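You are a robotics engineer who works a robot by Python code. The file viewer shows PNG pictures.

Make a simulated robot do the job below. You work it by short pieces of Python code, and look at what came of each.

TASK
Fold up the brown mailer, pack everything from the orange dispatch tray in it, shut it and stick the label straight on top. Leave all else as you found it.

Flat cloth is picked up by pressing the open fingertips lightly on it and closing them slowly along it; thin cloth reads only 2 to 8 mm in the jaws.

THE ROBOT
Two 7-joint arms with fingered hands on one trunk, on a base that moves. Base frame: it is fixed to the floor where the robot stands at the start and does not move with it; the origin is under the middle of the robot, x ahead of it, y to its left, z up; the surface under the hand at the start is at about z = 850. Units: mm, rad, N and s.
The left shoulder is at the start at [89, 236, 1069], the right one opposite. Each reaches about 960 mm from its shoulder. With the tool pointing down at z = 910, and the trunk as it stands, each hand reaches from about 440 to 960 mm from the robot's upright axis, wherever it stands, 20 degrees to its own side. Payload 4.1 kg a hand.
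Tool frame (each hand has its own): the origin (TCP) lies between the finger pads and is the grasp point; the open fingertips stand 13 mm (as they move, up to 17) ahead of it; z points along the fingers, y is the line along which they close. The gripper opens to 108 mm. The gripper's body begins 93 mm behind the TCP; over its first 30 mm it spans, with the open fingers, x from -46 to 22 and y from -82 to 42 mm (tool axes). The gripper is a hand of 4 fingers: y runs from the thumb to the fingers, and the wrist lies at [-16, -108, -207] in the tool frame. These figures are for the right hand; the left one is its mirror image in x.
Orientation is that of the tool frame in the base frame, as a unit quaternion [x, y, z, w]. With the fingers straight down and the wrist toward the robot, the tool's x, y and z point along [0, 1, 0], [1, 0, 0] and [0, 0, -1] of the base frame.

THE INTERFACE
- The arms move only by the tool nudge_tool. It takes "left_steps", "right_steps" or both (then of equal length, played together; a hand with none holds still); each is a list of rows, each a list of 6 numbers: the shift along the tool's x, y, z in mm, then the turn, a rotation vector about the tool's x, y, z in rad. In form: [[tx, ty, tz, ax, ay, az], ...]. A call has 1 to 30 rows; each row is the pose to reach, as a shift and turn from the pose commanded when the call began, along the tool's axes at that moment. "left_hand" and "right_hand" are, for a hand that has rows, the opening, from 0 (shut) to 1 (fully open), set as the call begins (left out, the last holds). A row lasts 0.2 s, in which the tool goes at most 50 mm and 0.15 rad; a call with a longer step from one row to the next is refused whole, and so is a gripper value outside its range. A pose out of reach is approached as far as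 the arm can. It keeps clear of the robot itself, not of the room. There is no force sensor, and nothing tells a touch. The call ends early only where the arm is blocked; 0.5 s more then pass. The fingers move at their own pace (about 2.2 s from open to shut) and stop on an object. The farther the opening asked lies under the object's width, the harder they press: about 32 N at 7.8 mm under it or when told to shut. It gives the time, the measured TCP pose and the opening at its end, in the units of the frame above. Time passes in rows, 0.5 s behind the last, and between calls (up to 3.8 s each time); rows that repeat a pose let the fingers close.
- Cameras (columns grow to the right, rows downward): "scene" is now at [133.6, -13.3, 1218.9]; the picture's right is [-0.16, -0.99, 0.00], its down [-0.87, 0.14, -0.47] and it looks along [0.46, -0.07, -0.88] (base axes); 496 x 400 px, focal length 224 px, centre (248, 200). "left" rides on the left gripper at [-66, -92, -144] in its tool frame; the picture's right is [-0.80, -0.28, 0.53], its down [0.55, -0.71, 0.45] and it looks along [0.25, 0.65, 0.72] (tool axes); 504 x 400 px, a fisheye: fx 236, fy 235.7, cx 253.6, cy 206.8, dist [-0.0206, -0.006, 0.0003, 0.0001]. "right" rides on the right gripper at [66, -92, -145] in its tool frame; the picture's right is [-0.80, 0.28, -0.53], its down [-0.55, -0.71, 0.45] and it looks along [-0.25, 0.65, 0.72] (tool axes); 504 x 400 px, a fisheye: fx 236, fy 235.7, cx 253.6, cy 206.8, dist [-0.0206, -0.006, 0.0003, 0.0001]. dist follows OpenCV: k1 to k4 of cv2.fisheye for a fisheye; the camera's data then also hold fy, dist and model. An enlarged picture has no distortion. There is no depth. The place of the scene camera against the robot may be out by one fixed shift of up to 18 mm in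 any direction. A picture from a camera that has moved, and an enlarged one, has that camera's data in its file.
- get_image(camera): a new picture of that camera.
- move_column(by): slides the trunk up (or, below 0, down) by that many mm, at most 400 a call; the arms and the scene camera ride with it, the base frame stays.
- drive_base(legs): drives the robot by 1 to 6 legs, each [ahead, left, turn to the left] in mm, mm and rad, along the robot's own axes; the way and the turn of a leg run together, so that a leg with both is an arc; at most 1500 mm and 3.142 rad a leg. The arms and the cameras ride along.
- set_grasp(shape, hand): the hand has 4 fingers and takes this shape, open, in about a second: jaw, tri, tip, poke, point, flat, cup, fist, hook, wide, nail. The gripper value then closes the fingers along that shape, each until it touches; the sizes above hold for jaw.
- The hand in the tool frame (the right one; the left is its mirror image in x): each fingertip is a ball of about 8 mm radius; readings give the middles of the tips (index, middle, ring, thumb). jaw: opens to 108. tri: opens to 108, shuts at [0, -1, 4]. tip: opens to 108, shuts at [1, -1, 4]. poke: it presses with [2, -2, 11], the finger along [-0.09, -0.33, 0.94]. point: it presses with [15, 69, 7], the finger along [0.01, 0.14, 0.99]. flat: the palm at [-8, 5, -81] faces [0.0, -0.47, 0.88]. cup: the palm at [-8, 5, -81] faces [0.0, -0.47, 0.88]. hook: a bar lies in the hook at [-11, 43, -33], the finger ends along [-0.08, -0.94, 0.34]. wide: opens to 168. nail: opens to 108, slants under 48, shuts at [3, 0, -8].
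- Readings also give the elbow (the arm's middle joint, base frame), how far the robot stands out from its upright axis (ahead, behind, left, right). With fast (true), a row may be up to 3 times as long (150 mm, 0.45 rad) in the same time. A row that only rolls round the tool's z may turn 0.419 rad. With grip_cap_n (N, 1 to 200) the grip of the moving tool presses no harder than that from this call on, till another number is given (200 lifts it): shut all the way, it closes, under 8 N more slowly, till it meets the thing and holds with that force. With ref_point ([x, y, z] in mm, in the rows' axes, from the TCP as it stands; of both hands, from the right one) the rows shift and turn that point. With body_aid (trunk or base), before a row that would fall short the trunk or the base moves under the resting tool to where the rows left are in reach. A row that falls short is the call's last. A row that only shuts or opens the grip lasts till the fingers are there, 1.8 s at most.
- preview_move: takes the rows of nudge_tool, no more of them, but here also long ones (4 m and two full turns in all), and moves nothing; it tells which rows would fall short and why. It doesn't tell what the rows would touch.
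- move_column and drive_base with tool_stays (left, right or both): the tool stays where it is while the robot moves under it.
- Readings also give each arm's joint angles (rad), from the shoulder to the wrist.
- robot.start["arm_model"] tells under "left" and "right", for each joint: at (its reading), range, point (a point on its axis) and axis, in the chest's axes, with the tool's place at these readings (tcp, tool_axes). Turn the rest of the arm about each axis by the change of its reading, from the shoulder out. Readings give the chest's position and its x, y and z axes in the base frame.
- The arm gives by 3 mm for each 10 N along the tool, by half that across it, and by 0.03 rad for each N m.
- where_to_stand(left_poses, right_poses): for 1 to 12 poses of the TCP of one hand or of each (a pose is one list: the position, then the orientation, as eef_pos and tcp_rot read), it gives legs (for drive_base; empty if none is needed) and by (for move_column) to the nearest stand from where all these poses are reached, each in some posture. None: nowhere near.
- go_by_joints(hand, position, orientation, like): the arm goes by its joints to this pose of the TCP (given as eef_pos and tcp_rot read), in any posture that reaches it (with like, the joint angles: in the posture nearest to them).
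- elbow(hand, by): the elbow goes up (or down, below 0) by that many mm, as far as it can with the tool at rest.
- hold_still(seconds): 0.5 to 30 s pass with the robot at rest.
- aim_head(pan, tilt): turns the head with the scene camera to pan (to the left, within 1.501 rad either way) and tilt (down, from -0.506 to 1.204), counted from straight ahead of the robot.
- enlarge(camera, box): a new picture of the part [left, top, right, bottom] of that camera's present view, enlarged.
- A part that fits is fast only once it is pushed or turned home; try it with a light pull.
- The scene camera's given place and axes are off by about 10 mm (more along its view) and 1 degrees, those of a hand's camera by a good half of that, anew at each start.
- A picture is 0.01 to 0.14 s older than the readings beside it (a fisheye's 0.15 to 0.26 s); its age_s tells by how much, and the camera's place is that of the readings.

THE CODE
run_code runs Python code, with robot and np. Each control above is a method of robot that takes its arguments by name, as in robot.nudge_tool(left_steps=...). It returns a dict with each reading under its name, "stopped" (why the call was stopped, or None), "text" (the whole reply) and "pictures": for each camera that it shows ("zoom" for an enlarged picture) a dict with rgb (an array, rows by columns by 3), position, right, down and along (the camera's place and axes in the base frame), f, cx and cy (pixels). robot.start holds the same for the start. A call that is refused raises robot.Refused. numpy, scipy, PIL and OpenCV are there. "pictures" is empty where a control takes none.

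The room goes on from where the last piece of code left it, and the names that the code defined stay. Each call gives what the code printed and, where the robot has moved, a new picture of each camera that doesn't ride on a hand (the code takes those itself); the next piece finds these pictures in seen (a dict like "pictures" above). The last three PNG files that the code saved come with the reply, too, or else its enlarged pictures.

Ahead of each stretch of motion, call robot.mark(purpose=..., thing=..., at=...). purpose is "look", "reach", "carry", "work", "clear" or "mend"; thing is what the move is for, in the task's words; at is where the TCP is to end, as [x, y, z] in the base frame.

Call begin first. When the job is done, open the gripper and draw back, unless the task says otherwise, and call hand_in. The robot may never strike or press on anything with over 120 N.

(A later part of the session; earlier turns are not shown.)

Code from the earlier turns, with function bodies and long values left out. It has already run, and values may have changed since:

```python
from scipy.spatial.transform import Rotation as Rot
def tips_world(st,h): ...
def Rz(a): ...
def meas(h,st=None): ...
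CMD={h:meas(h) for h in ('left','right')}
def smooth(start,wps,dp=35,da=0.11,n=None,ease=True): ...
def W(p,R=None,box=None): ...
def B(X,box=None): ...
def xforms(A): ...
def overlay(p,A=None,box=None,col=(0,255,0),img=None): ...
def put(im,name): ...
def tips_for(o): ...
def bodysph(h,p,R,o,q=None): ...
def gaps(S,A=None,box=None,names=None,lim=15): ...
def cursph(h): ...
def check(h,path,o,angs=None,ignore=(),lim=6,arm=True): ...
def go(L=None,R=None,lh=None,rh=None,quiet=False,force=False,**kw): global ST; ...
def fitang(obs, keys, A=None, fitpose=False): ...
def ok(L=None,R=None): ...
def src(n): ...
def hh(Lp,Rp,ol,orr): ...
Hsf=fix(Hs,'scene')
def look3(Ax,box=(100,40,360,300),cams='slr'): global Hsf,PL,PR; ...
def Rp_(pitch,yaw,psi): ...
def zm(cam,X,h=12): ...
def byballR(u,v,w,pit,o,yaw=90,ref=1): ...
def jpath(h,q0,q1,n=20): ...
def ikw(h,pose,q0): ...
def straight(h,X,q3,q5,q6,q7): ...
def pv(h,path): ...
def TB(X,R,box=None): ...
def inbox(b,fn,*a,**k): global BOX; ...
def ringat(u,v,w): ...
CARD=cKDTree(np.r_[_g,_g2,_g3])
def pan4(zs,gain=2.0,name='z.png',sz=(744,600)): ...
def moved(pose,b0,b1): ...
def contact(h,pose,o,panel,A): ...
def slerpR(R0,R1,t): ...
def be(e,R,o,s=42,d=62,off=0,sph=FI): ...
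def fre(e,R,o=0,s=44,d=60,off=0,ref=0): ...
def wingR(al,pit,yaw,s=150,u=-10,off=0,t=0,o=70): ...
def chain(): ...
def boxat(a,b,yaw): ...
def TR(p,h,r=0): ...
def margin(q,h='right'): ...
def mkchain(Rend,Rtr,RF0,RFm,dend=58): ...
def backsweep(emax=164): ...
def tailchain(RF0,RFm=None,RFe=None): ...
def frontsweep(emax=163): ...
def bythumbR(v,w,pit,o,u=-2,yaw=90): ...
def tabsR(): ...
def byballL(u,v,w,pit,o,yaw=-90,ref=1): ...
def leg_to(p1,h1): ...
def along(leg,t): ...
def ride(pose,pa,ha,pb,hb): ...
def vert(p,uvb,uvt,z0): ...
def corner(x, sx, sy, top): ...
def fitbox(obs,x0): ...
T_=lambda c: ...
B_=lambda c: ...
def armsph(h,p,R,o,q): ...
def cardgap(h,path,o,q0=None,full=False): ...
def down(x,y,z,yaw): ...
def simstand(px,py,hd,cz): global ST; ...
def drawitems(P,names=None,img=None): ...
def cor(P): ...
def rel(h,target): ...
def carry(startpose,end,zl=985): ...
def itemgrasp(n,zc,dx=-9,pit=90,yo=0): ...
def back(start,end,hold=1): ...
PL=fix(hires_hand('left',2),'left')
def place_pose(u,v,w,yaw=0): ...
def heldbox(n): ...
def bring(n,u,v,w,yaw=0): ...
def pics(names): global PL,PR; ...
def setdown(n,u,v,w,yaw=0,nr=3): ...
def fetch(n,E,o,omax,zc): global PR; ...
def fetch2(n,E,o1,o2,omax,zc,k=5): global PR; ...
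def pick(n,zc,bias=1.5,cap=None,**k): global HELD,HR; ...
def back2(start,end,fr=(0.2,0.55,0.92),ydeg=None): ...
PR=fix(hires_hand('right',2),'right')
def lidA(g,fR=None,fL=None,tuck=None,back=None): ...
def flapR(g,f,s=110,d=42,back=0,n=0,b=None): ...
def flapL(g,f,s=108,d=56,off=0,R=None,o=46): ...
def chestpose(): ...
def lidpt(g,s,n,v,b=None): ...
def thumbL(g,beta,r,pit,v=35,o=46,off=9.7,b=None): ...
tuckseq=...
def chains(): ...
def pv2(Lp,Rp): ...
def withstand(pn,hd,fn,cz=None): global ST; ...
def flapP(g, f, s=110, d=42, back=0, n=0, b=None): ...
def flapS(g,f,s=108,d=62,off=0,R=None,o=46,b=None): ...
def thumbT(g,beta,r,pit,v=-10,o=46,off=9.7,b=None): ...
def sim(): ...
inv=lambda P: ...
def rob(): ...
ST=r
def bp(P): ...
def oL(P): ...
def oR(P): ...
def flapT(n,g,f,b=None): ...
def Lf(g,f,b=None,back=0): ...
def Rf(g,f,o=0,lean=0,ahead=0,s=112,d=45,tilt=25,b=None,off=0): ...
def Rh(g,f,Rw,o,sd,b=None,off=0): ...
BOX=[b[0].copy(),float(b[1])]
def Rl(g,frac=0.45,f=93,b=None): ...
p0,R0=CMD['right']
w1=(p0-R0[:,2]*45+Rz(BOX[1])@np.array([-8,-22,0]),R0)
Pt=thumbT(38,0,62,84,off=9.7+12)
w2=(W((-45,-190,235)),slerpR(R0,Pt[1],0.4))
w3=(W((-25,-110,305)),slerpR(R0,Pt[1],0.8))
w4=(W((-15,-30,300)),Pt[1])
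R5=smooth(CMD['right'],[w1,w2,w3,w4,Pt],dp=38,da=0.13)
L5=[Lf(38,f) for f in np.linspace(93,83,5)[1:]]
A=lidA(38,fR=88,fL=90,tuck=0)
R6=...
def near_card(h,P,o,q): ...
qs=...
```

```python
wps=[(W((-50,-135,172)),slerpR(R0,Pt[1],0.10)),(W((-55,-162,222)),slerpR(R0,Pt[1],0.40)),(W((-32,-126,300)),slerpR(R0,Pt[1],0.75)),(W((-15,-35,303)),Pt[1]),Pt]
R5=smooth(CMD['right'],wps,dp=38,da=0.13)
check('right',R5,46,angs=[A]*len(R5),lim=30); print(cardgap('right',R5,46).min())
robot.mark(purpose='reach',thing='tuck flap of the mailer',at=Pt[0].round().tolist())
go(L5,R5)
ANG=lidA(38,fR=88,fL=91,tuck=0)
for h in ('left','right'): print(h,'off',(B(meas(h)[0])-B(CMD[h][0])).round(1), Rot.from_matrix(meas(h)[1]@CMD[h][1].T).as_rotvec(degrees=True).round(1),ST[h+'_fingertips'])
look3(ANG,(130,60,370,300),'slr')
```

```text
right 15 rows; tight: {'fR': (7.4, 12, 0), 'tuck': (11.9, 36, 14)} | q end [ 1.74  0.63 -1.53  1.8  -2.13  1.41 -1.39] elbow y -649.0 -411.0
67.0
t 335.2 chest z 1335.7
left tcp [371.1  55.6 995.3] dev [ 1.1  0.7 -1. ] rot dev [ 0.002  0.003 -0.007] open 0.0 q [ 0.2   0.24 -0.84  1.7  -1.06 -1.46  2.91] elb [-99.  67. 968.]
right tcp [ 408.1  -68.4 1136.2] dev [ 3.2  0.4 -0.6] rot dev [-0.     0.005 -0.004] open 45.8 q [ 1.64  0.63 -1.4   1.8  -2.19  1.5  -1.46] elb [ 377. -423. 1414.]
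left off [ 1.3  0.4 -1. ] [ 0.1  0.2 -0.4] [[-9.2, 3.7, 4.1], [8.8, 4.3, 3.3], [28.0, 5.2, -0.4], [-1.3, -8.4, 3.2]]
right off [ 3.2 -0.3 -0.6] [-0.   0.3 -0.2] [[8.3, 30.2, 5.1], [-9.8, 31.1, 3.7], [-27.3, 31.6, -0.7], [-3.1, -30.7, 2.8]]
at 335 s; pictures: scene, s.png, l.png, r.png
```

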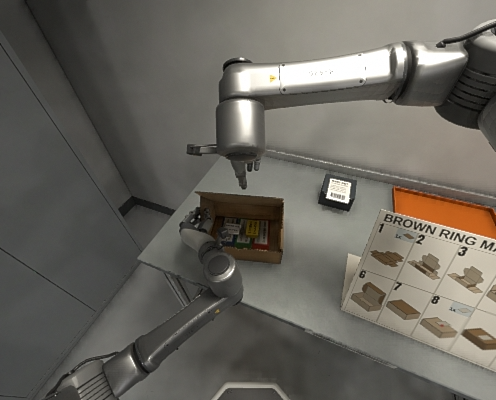

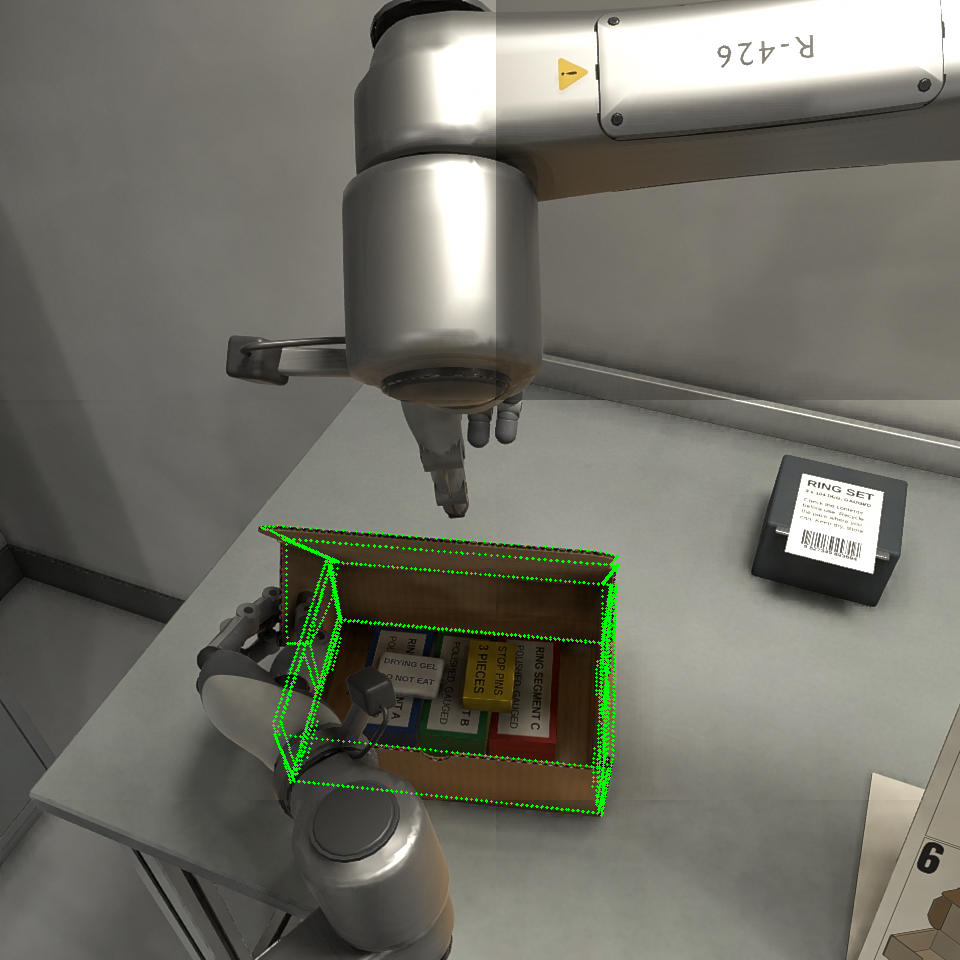

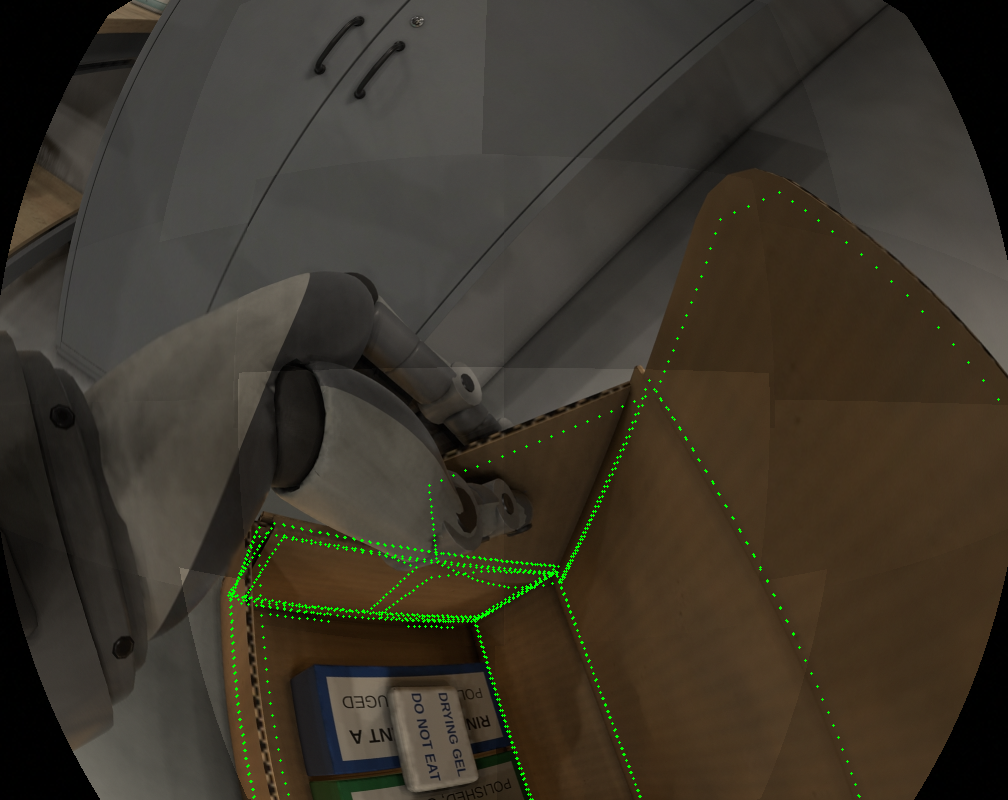

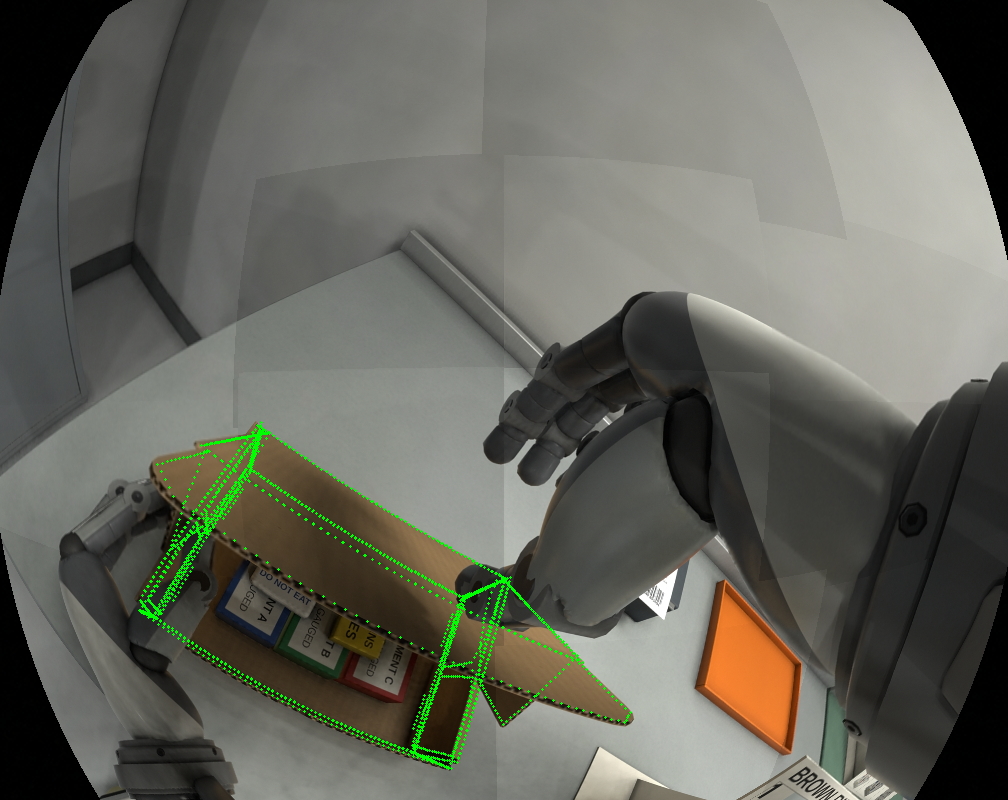

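```python
offR=meas('right')[0]-CMD['right'][0]
def tk(bt,g=38,**kw):
    xs=[k_[1] for k_ in tuckseq[:8]]
    return thumbT(g,bt,np.interp(bt,xs,[k_[2] for k_ in tuckseq[:8]]),np.interp(bt,xs,[k_[3] for k_ in tuckseq[:8]]),**kw)
R6=[oR(tk(bt)) for bt in (0,9,21,33,45,55,62)]
hh([CMD['left']],R6,0,46)
robot.mark(purpose='work',thing='tuck flap of the mailer',at=R6[-1][0].round().tolist())
go(None,R6)
ANG=lidA(38,fR=88,fL=89,tuck=62)
for h in ('left','right'): print(h,'off',(B(meas(h)[0])-B(CMD[h][0])).round(1), Rot.from_matrix(meas(h)[1]@CMD[h][1].T).as_rotvec(degrees=True).round(1),ST[h+'_fingertips'])
look3(ANG,(130,60,370,300),'slr')
```

```text
hand-hand [70. 61. 51. 42. 34. 29. 27.]
t 337.1 chest z 1335.2
left tcp [371.5  55.3 992.5] dev [ 1.5  0.4 -3.8] rot dev [ 0.002  0.004 -0.004] open 0.0 q [ 0.2   0.24 -0.84  1.7  -1.06 -1.45  2.92] elb [-96.  69. 971.]
right tcp [ 373.6  -72.8 1080.2] dev [1.8 2.8 2.3] rot dev [-0.002  0.007 -0.001] open 45.8 q [ 1.58  0.56 -1.48  1.92 -2.35  1.58 -1.26] elb [ 377. -398. 1385.]
left off [ 1.6  0.  -3.8] [ 0.1  0.3 -0.2] [[-9.2, 3.7, 4.1], [8.8, 4.3, 3.3], [27.4, 6.0, 0.1], [-1.2, -9.0, 3.8]]
right off [2.4 2.4 2.3] [-0.1  0.4 -0. ] [[8.3, 30.2, 5.1], [-9.8, 31.1, 3.7], [-27.3, 31.6, -0.7], [-2.5, -32.0, 2.9]]
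at 337 s; pictures: scene, s.png, l.png, r.png
```

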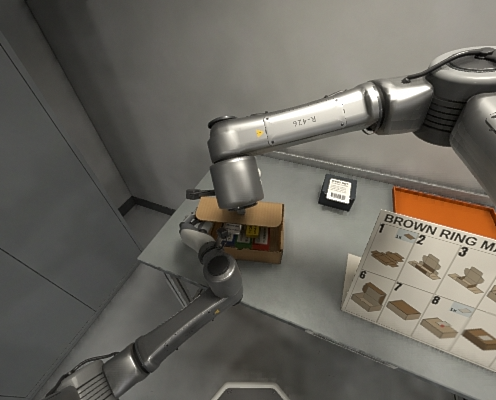

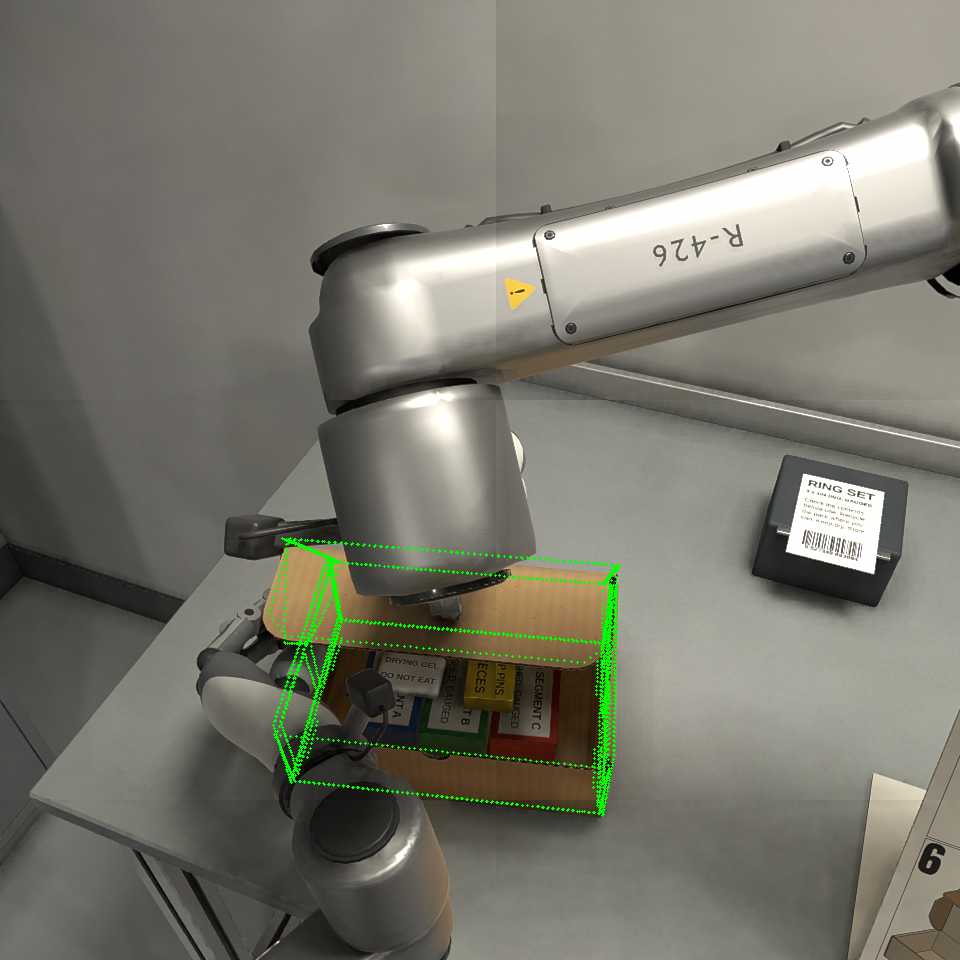

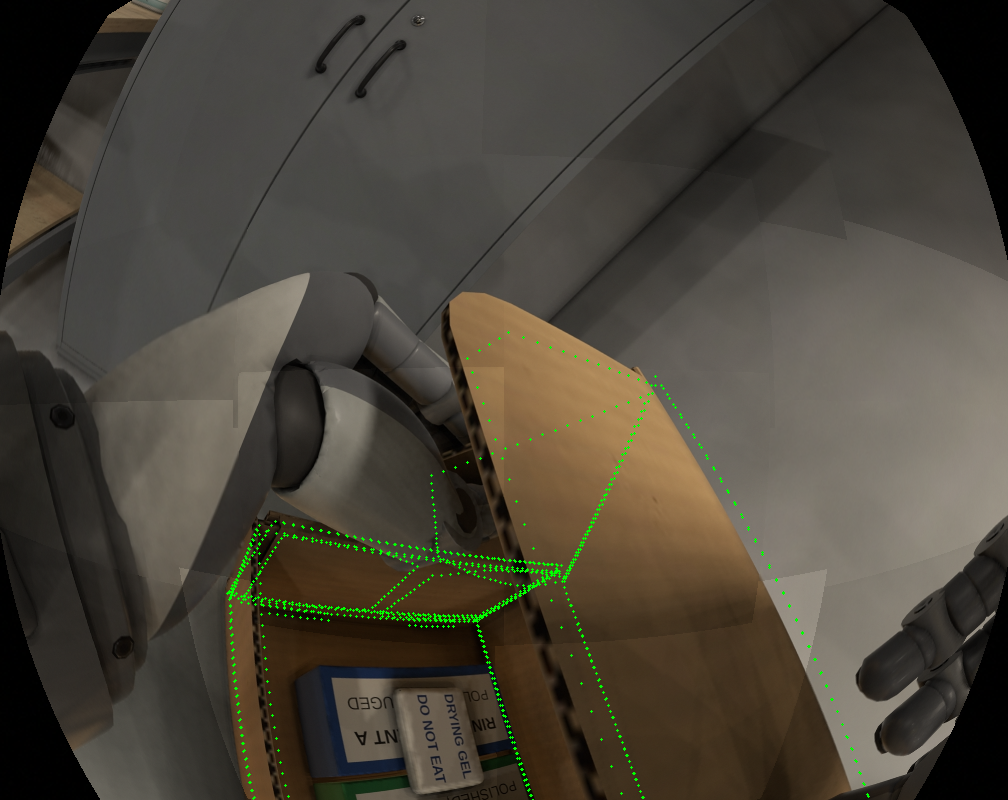

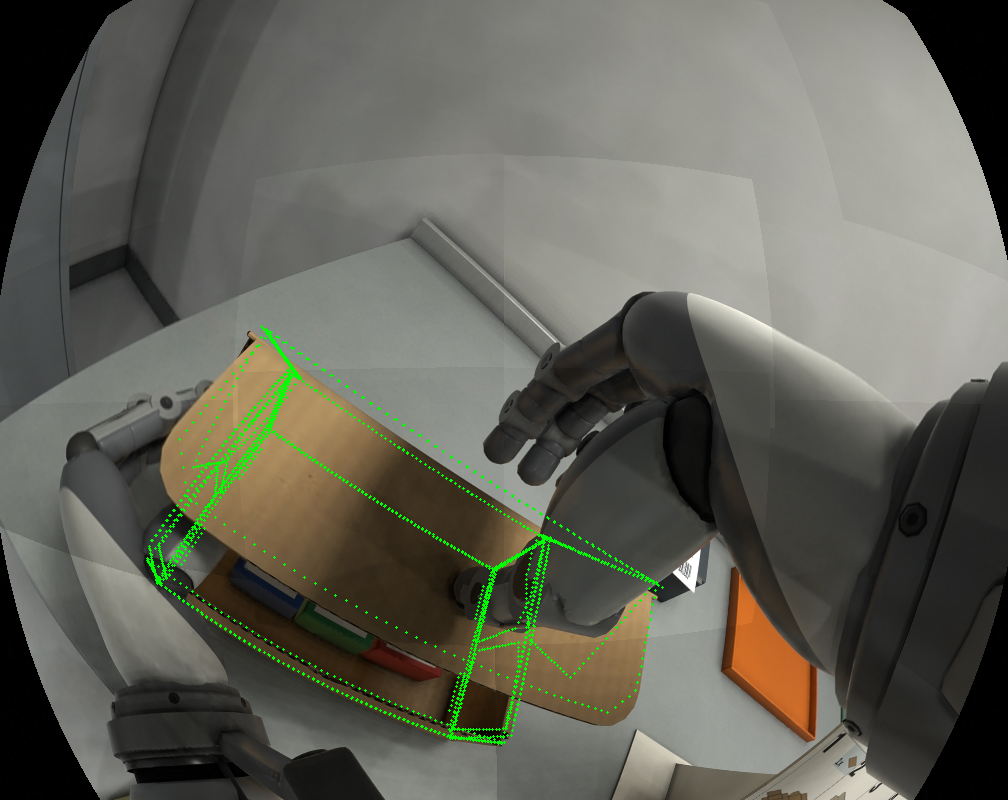

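```python
obs=[(PL,'lid',(339,117),(637,369)),(PR,'lid',(339,117),(250,332)),(PR,'lid',(339,-112),(654,590)),
     (PR,'tuck',(411,108),(170,490)),(PR,'tuck',(411,-108),(622,721)),(PL,'tuck',(411,108),(455,295)),
     (Hsf,'tuck',(411,108),(268,636)),(Hsf,'tuck',(411,-108),(601,665)),(Hsf,'lid',(339,117),(280,545)),(Hsf,'lid',(339,-117),(616,573)),
     (Hsf,'base',(-87,-128),(604,816)),(Hsf,'front',(-169,-125),(607,767))]
a,b=fitang(obs,['lid','tuck'],fitpose=True); print(B(b[0]).round(1))
a2,b2=fitang(obs,['lid','tuck','back'],fitpose=False)
tp=tips_world(ST,'right')
for aa,bb in ((a,b),(a2,b2)):
  for nm in ('tuck','lid'):
    T=xforms(aa)[nm]; print(nm,((B(tp,bb)-T[:3,3])@T[:3,:3]).round(1).tolist())
for P,nm in ((Hsf,'s'),(PR,'r'),(PL,'l')): put(overlay(P,a,b),nm+'.png')
```

```text
{'lid': np.float64(38.7), 'tuck': np.float64(56.7)} [408.6 -59.3 853. ] 13.07 res [  2.   1.  -1.   5.  -1.   1. -13.  -8.   9.  -2.  -2.   6.  -2.  -1.   1.  -3.  -1.   3.   2.  -1.  -1.   0.   3.   4.]
[-3.4  1.2  0. ]
{'lid': np.float64(33.9), 'tuck': np.float64(57.8), 'back': np.float64(94.7)} [412.2 -59.7 853. ] 12.26 res [  6.   2.   2.   4.   1.   5. -13.  -9.   8.   3.  -1.   6.  -2.  -1.   1.   0.   0.   2.   3.   1.  -1.  -2.   3.   2.]
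tuck [[323.3, 2.6, -13.1], [322.7, -15.5, -14.6], [322.8, -33.0, -19.1], [385.6, -7.3, -11.4]]
lid [[340.7, 2.6, -20.7], [341.7, -15.5, -21.9], [345.4, -33.0, -24.4], [373.6, -7.3, 32.4]]
tuck [[322.0, 3.7, -12.0], [321.2, -14.4, -13.5], [320.9, -31.9, -17.9], [384.2, -7.1, -11.0]]
lid [[339.5, 3.7, -21.2], [340.3, -14.4, -22.6], [343.9, -31.9, -25.2], [371.8, -7.1, 32.1]]
at 337 s; pictures: s.png, r.png, l.png
```

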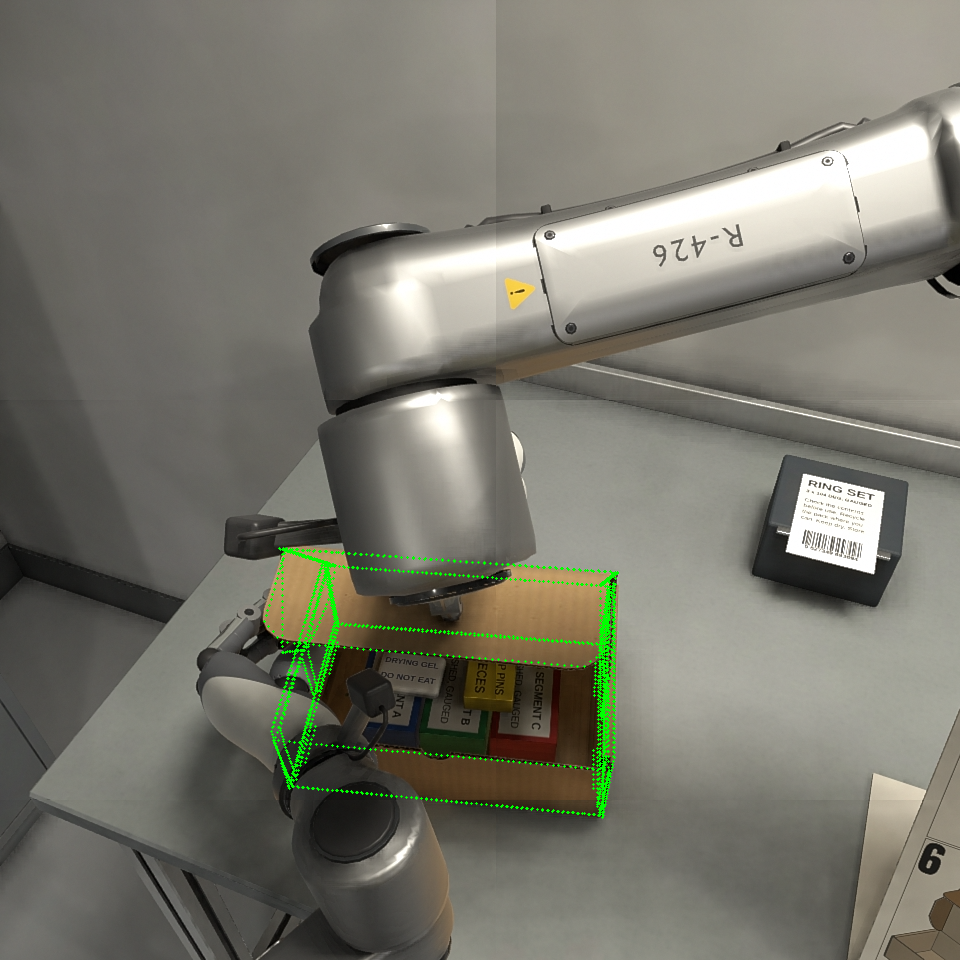

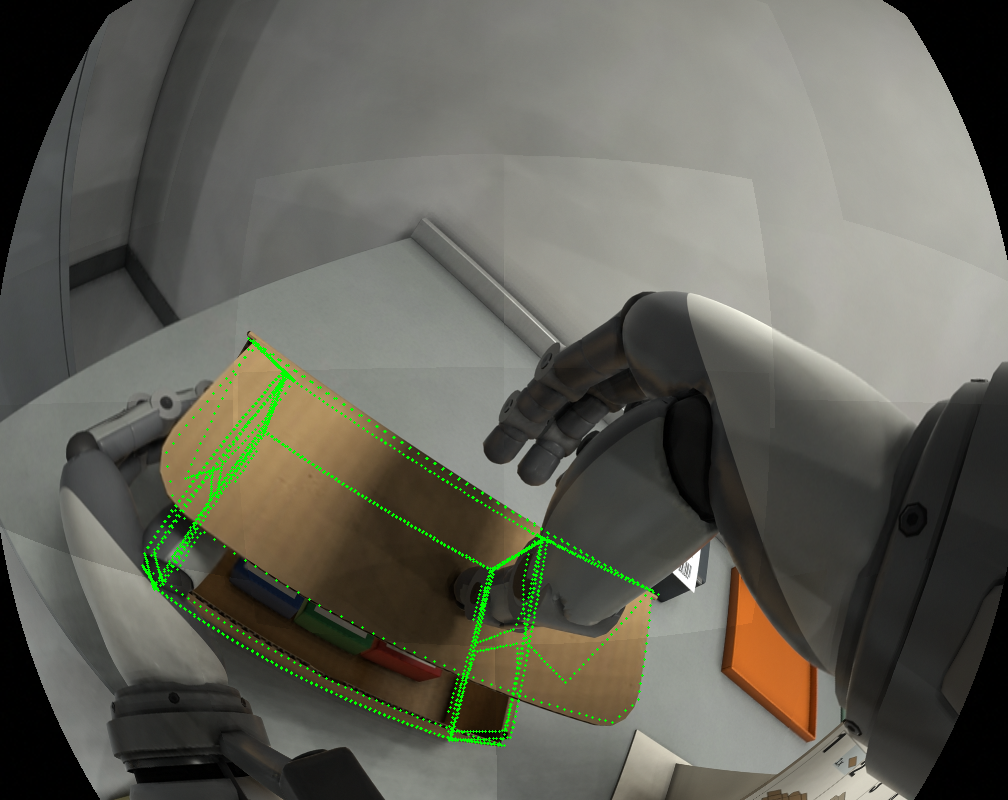

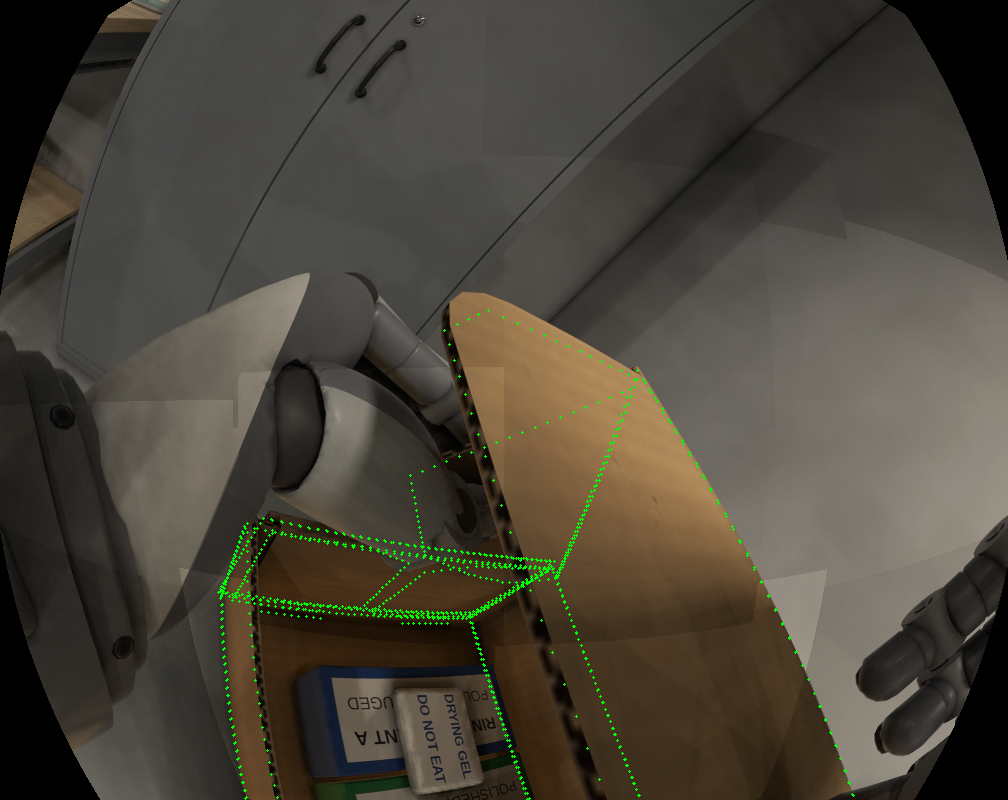

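```python
BK=94.5
offR=np.array([1.5,2.0,0.5]); offR=Rz(BOX[1])@offR
def tq(g,bt,r,p,off=10.8): return thumbT(g,bt,r,p,v=-9.7,off=off,b=BK)
print(bp(CMD['right']),bp(oR(tq(38.6,57.8,45.5,80))))
RA=[oR(tq(38.6,bt,r,p)) for bt,r,p in ((63,44.5,83),(69,43,86),(74,42,88))]
for P,bt in zip(RA,(63,69,74)):
    A=lidA(38.6,fR=88,fL=88,tuck=bt,back=BK); S=bodysph('right',P[0]+offR,P[1],46); print(gaps(S[:36],A,names=['lid'],lim=99),gaps(cursph('left'),A,names=['tuck'],lim=99))
pL,RL=CMD['left']; Lpark=W((-25,255,225),Rp_(90,0,-40))
LB=smooth(CMD['left'],[(pL-RL[:,2]*55,RL),(pL-RL[:,2]*105+Rz(BOX[1])@np.array([0,45,0]),slerpR(RL,Lpark[1],0.05))],dp=32)
LC=smooth(LB[-1],[(W((-95,235,195)),slerpR(RL,Lpark[1],0.45)),Lpark],dp=35,da=0.13)
A=lidA(38.6,fR=88,fL=88,tuck=74,back=BK)
print(len(LB),len(LC),ok(LB+LC,RA+[RA[-1]]*(len(LB+LC)-3)))
qs=check('left',LB+LC,24,angs=[A]*len(LB+LC),lim=25)
print([min([v[0] for v in gaps(bodysph('left',*P,24,q),A,lim=300).values()]) for P,(q,e) in zip(LB+LC,qs)])
hh([CMD['left']]*3+LB+LC,RA,24,46)
seqC=[(38.6,83,40.5,89),(39,93,39,89),(40,102,37.5,88),(45,105,37,83),(52,105,37,76),(59,105,37,69),(65,105,37,63),(70,105,37,58)]
RC=[oR(tq(*s_)) for s_ in seqC]
for P,s_ in zip(RC,seqC):
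    A=lidA(s_[0],fR=88,fL=88,tuck=s_[1],back=BK); S=bodysph('right',P[0]+offR,P[1],46); print(s_,gaps(S[:36],A,names=['lid'],lim=99),gaps(S[36:],A,names=['tuck','front'],lim=99))
print(ok(None,RA+RC),cardgap('right',RA+RC,46)); qs=check('right',RA+RC,46,lim=0)
hh([CMD['left']]*0+LC,RC,24,46)
```

```text
[-42.9  -7.  224.9] [-43.5  -9.  227.4]
{'lid': (7.6, 0)} {'tuck': (11.6, 46)}
{'lid': (4.3, 0)} {'tuck': (5.5, 46)}
{'lid': (1.9, 0)} {'tuck': (1.5, 45)}
5 14 OK
left 19 rows; tight: {'tuck': (0.8, 44, 0), 'fL': (8.2, 24, 0)} | q end [ 1.17  1.46 -1.57  2.03  1.43 -0.18  0.99] elbow y -89.0 362.0
[0.8, 7.8, 13.8, 34.4, 47.3, 51.4, 60.9, 71.7, 82.5, 92.4, 100.5, 107.3, 113.7, 119.6, 124.8, 126.9, 125.1, 122.7, 121.4]
hand-hand [ 30.  33.  35.  47.  66.  74.  84.  91.  92.  97. 104. 114. 124. 133. 142. 150. 158. 165. 172. 178. 184. 186.]
(38.6, 83, 40.5, 89) {'lid': (-0.3, 0)} {'tuck': (1.0, 0)}
(39, 93, 39, 89) {'lid': (-1.2, 0)} {'tuck': (1.0, 0)}
(40, 102, 37.5, 88) {'lid': (-0.6, 0)} {'tuck': (1.0, 0)}
(45, 105, 37, 83) {'lid': (-0.2, 0)} {'tuck': (1.0, 0), 'front': (88.1, 0)}
(52, 105, 37, 76) {'lid': (-0.2, 0)} {'tuck': (1.0, 0), 'front': (67.4, 0)}
(59, 105, 37, 69) {'lid': (-0.2, 0)} {'tuck': (1.0, 0), 'front': (46.4, 0)}
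(65, 105, 37, 63) {'lid': (-0.2, 0)} {'tuck': (1.0, 0), 'front': (28.2, 0)}
(70, 105, 37, 58) {'lid': (-0.2, 0)} {'tuck': (1.0, 0), 'front': (13.0, 0)}
right hand would fall short: row 11 (row 11: the arm would meet the other arm; short by 14.0 mm and 0.087 rad; the last pose is in reach with the trunk moved by -50.0 mm; with body_aid the robot looks for a place from which the ro [231. 230. 230. 229. 229. 231. 245. 274. 271. 268. 266.]
right 11 rows; tight: {'lid': (-9.9, 6, 7), 'tuck': (-11.7, 32, 8)} | q end [ 1.84 -0.   -2.19  1.87 -2.45  1.63 -0.39] elbow y -398.0 -201.0
hand-hand [ 94.  98. 103.  95.  96. 108. 119. 146. 165. 184. 202. 217. 231. 235.]
at 337 s; pictures: scene
```

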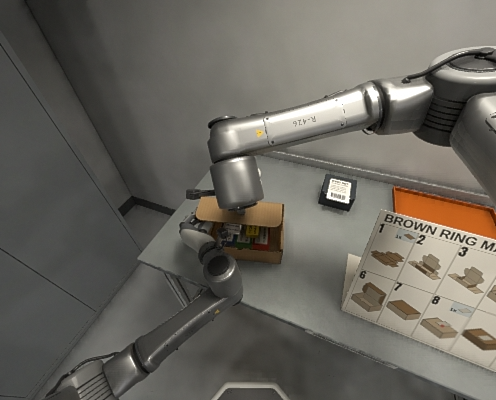

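```python
RA=[oR(tq(38.6,bt,r,p)) for bt,r,p in ((63,44.5,83),(68,43,86),(72.5,42,88.5))]
robot.mark(purpose='work',thing='tuck flap of the mailer',at=RA[-1][0].round().tolist())
go(None,RA,quiet=True)
LB=smooth(CMD['left'],[(pL-RL[:,2]*55,RL),(pL-RL[:,2]*105+Rz(BOX[1])@np.array([0,45,0]),slerpR(RL,Lpark[1],0.05))],dp=32)
LB=[(pL,RL)]+LB
robot.mark(purpose='clear',thing='left lid flap of the mailer',at=LB[-1][0].round().tolist())
go(LB,None,lh=20/108)
ANG=lidA(38.6,fR=88,fL=88,tuck=72,back=BK)
for h in ('left','right'): print(h,'off',(B(meas(h)[0])-B(CMD[h][0])).round(1), Rot.from_matrix(meas(h)[1]@CMD[h][1].T).as_rotvec(degrees=True).round(1),ST[h+'_fingertips'])
look3(ANG,(130,60,370,300),'slr')
```

```text
t 340.9 chest z 1334.9
left tcp [ 259.7   78.5 1018. ] dev [-0.5  0.2 -1.9] rot dev [-0.004 -0.002 -0.005] open 21.9 q [-0.01  0.45 -0.87  2.07 -1.08 -1.44  2.83] elb [-209.  119.  979.]
right tcp [ 376.1  -75.2 1067.2] dev [0.4 1.6 1.9] rot dev [-0.     0.003  0.006] open 45.6 q [ 1.55  0.59 -1.46  1.83 -2.22  1.48 -1.38] elb [ 381. -412. 1376.]
left off [-0.4  0.3 -1.9] [-0.2 -0.1 -0.3] [[-7.6, 18.2, 4.7], [9.9, 17.5, 4.0], [28.2, 18.1, 0.2], [0.9, -19.6, 3.4]]
right off [0.7 1.5 1.9] [-0.   0.2  0.3] [[8.3, 30.2, 5.1], [-9.8, 31.1, 3.7], [-27.3, 31.6, -0.7], [-2.5, -30.4, 3.5]]
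at 341 s; pictures: scene, s.png, l.png, r.png
```

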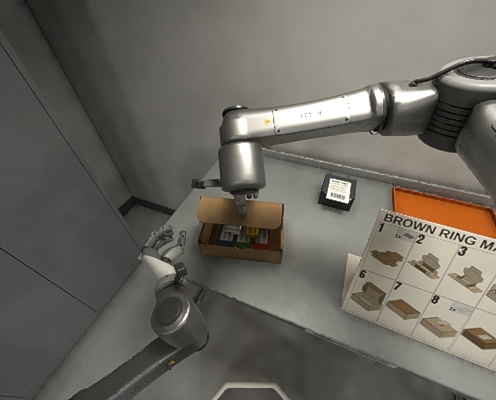

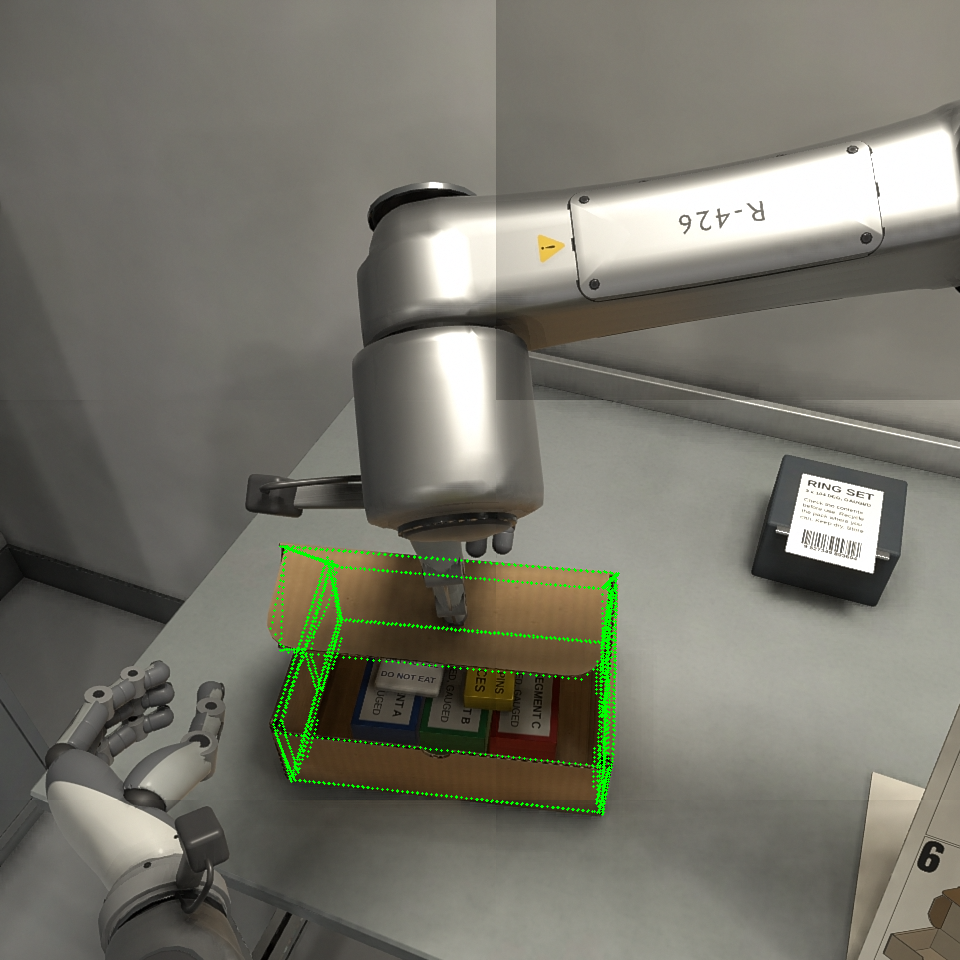

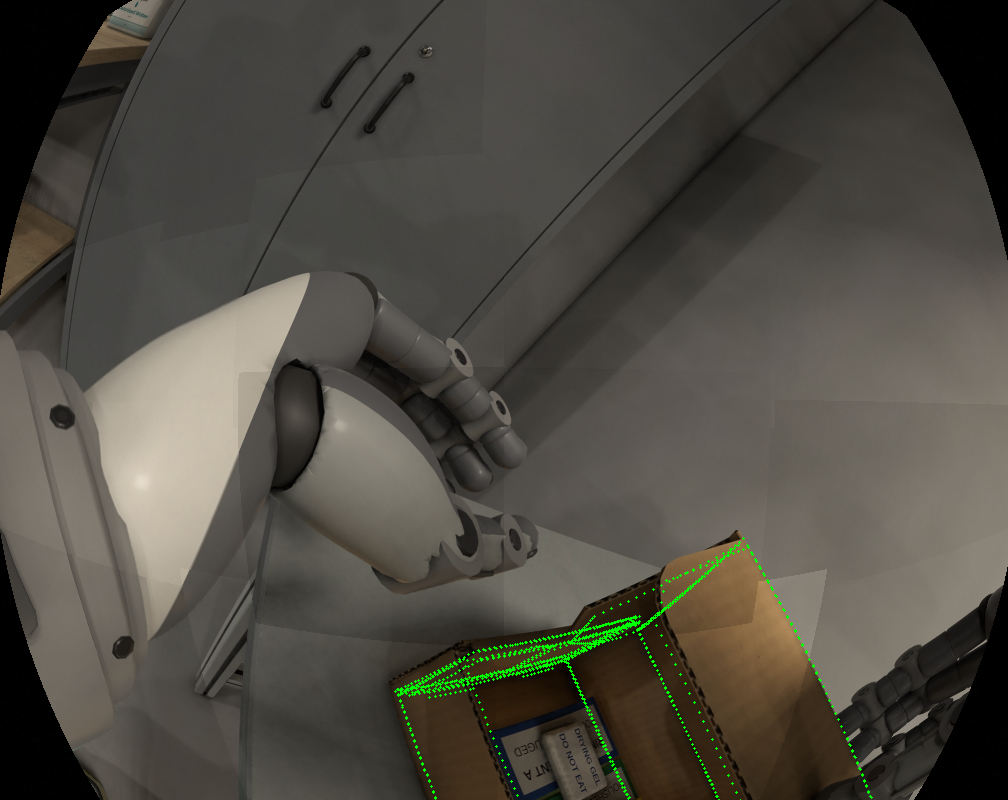

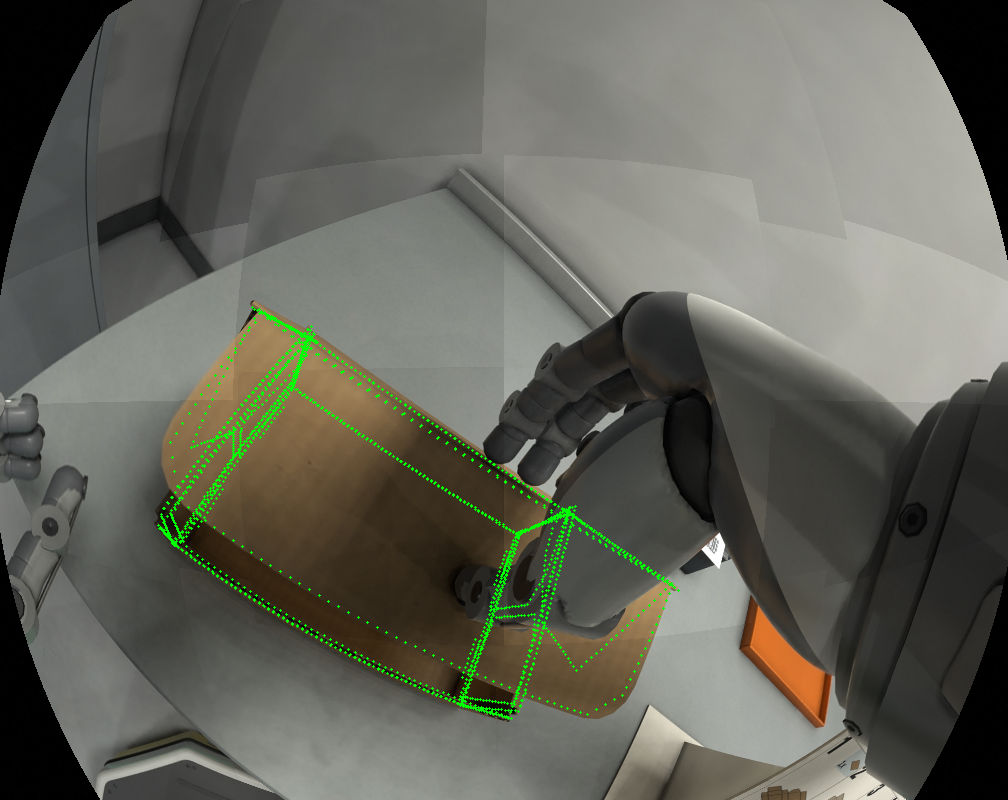

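```python
Lpark=W((-70,265,215),Rp_(72,-25,-20))
LC=smooth(CMD['left'],[Lpark],dp=35,da=0.135)
seqC=[(38.6,80,41,89.5),(38.8,88,39.7,89.5),(39.2,96,38.5,89),(41,103,37.5,87),(46,106,37,82),(52,106,37,76),(57,106,37,71)]
RC=[oR(tq(*s_)) for s_ in seqC]
RD=[oR(tq(g,106,37,128-g)) for g in (62,66.5,70)]
print(len(LC),ok(LC,RC+RD+[RD[-1]]*(len(LC)-10))); hh(LC,RC,22,46)
check('left',LC,22,lim=30)
robot.mark(purpose='work',thing='tuck flap and lid of the mailer',at=RC[-1][0].round().tolist())
go(LC,RC)
ANG=lidA(57,fR=88,fL=88,tuck=104,back=BK)
for h in ('left','right'): print(h,'off',(B(meas(h)[0])-B(CMD[h][0])).round(1), Rot.from_matrix(meas(h)[1]@CMD[h][1].T).as_rotvec(degrees=True).round(1),ST[h+'_fingertips'])
look3(ANG,(130,60,370,300),'slr')
```

```text
16 OK
hand-hand [ 97. 102. 106. 105.  91.  82.  86. 101. 115. 130. 144. 159. 174. 188. 200. 203.]
left 16 rows; tight: {} | q end [ 0.82  1.5  -1.35  1.88 -0.2   0.23  1.87] elbow y 30.0 362.0
t 345.3 chest z 1336.3
left tcp [ 289.   186.  1067.3] dev [ 1.4  1.6 -0.7] rot dev [-0.001 -0.003  0.   ] open 21.9 q [ 0.49  1.39 -0.83  1.77 -0.84  0.42  2.41] elb [-174.  355. 1278.]
right tcp [ 357.6  -77.6 1008.1] dev [-1.5  2.9  1.2] rot dev [-0.007  0.002 -0.002] open 47.4 q [ 1.5   0.43 -1.65  1.96 -2.62  1.69 -1.06] elb [ 371. -362. 1337.]
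left off [ 1.8  1.3 -0.7] [-0.1 -0.2  0. ] [[-7.6, 18.2, 4.7], [9.9, 17.5, 4.0], [28.2, 18.1, 0.2], [0.9, -19.6, 3.4]]
right off [-0.8  3.1  1.2] [-0.4  0.1 -0.1] [[7.9, 30.4, 3.5], [-9.8, 31.1, 3.7], [-27.9, 28.5, 0.2], [-3.2, -32.2, 3.0]]
at 345 s; pictures: scene, s.png, l.png, r.png
```

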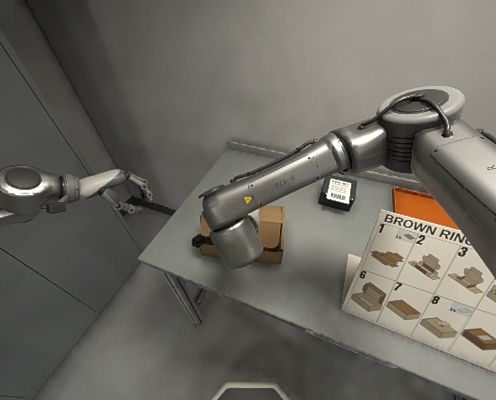

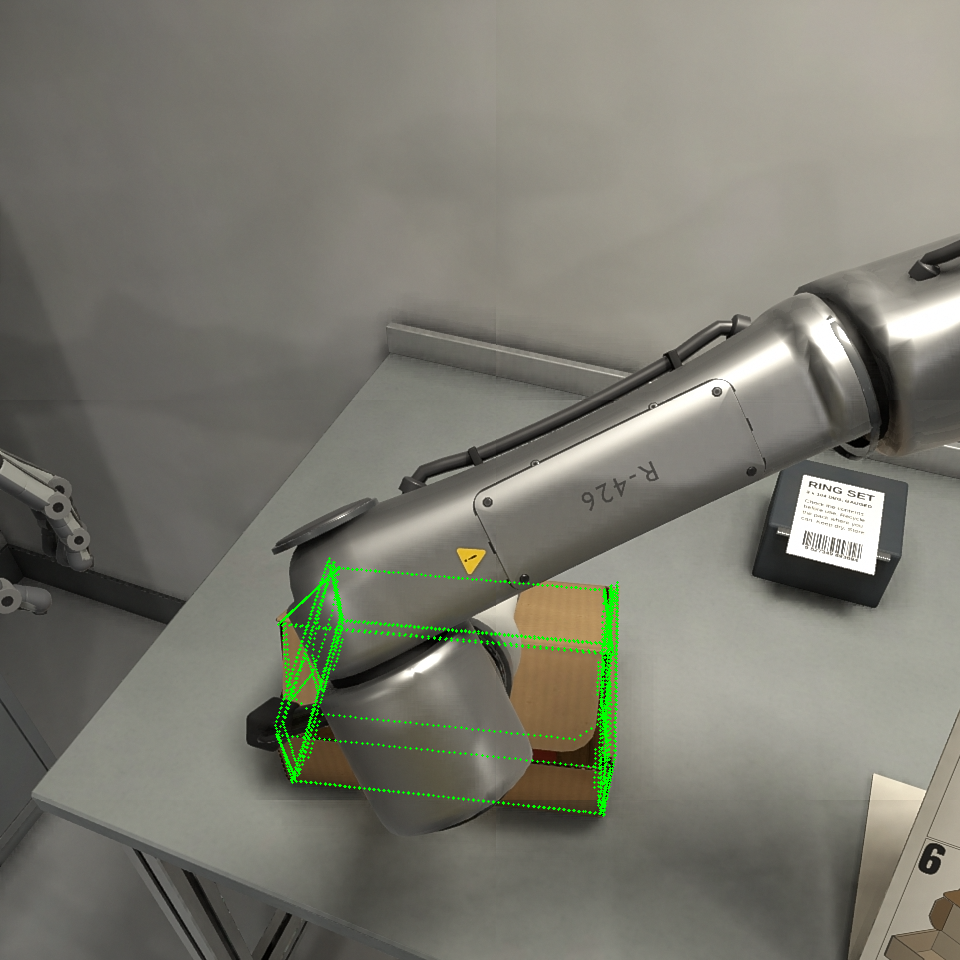

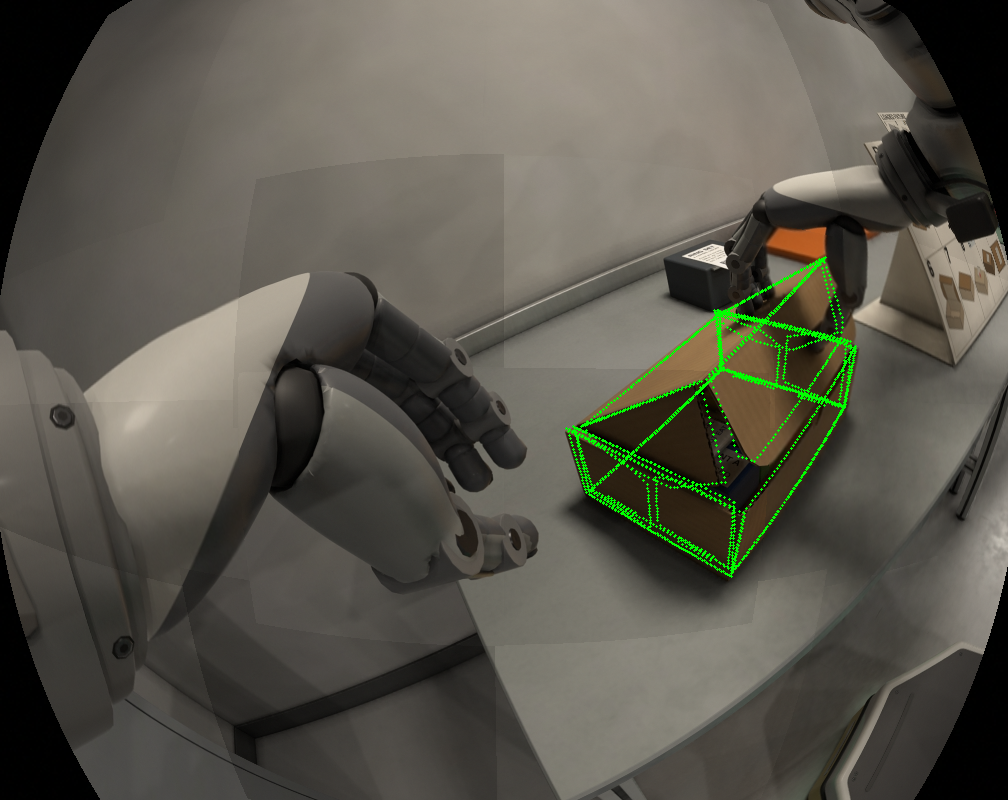

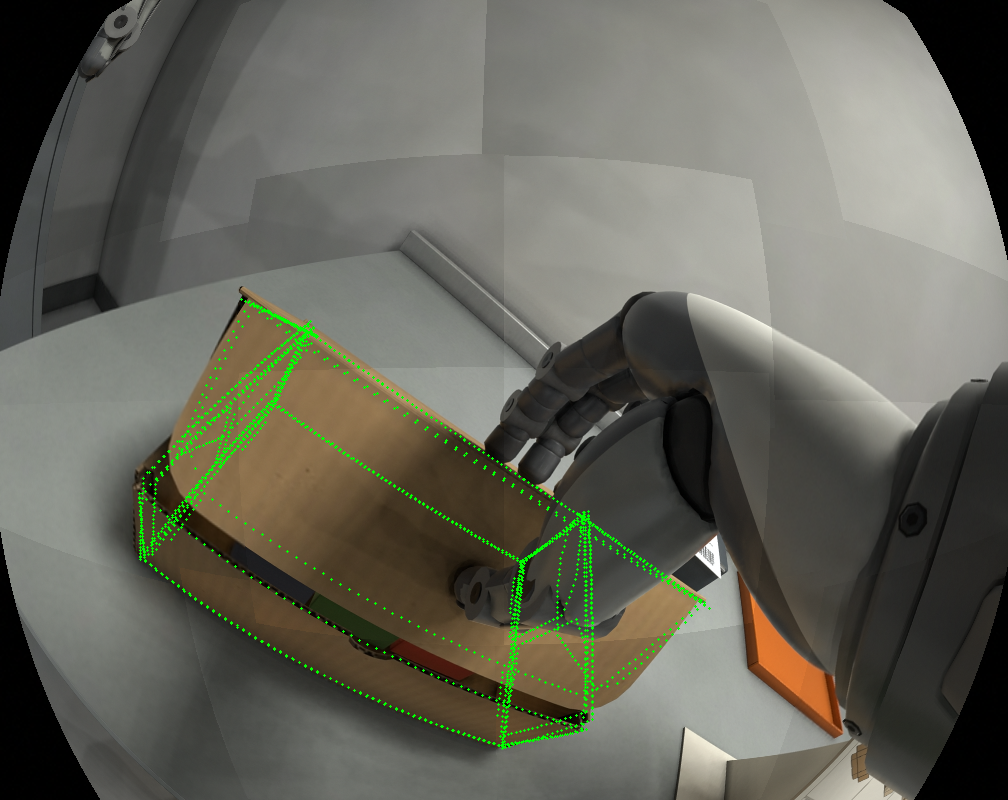

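```python
Z1=zm('left',W((-65,112,125)),45); Z2=zm('scene',W((-70,-110,120)),26); Z3=zm('left',W((-60,0,140)),40)
for z,nm in ((Z1,'z1'),(Z2,'z2'),(Z3,'z3')):
    q=dict(z); im=np.clip(z['rgb']*1.6,0,255).astype(np.uint8); put(overlay(z,ANG,img=im),nm+'.png'); print(im.shape)
```

```text
(504, 504, 3)
(400, 496, 3)
(504, 504, 3)
at 345 s; pictures: z1.png, z2.png, z3.png
```

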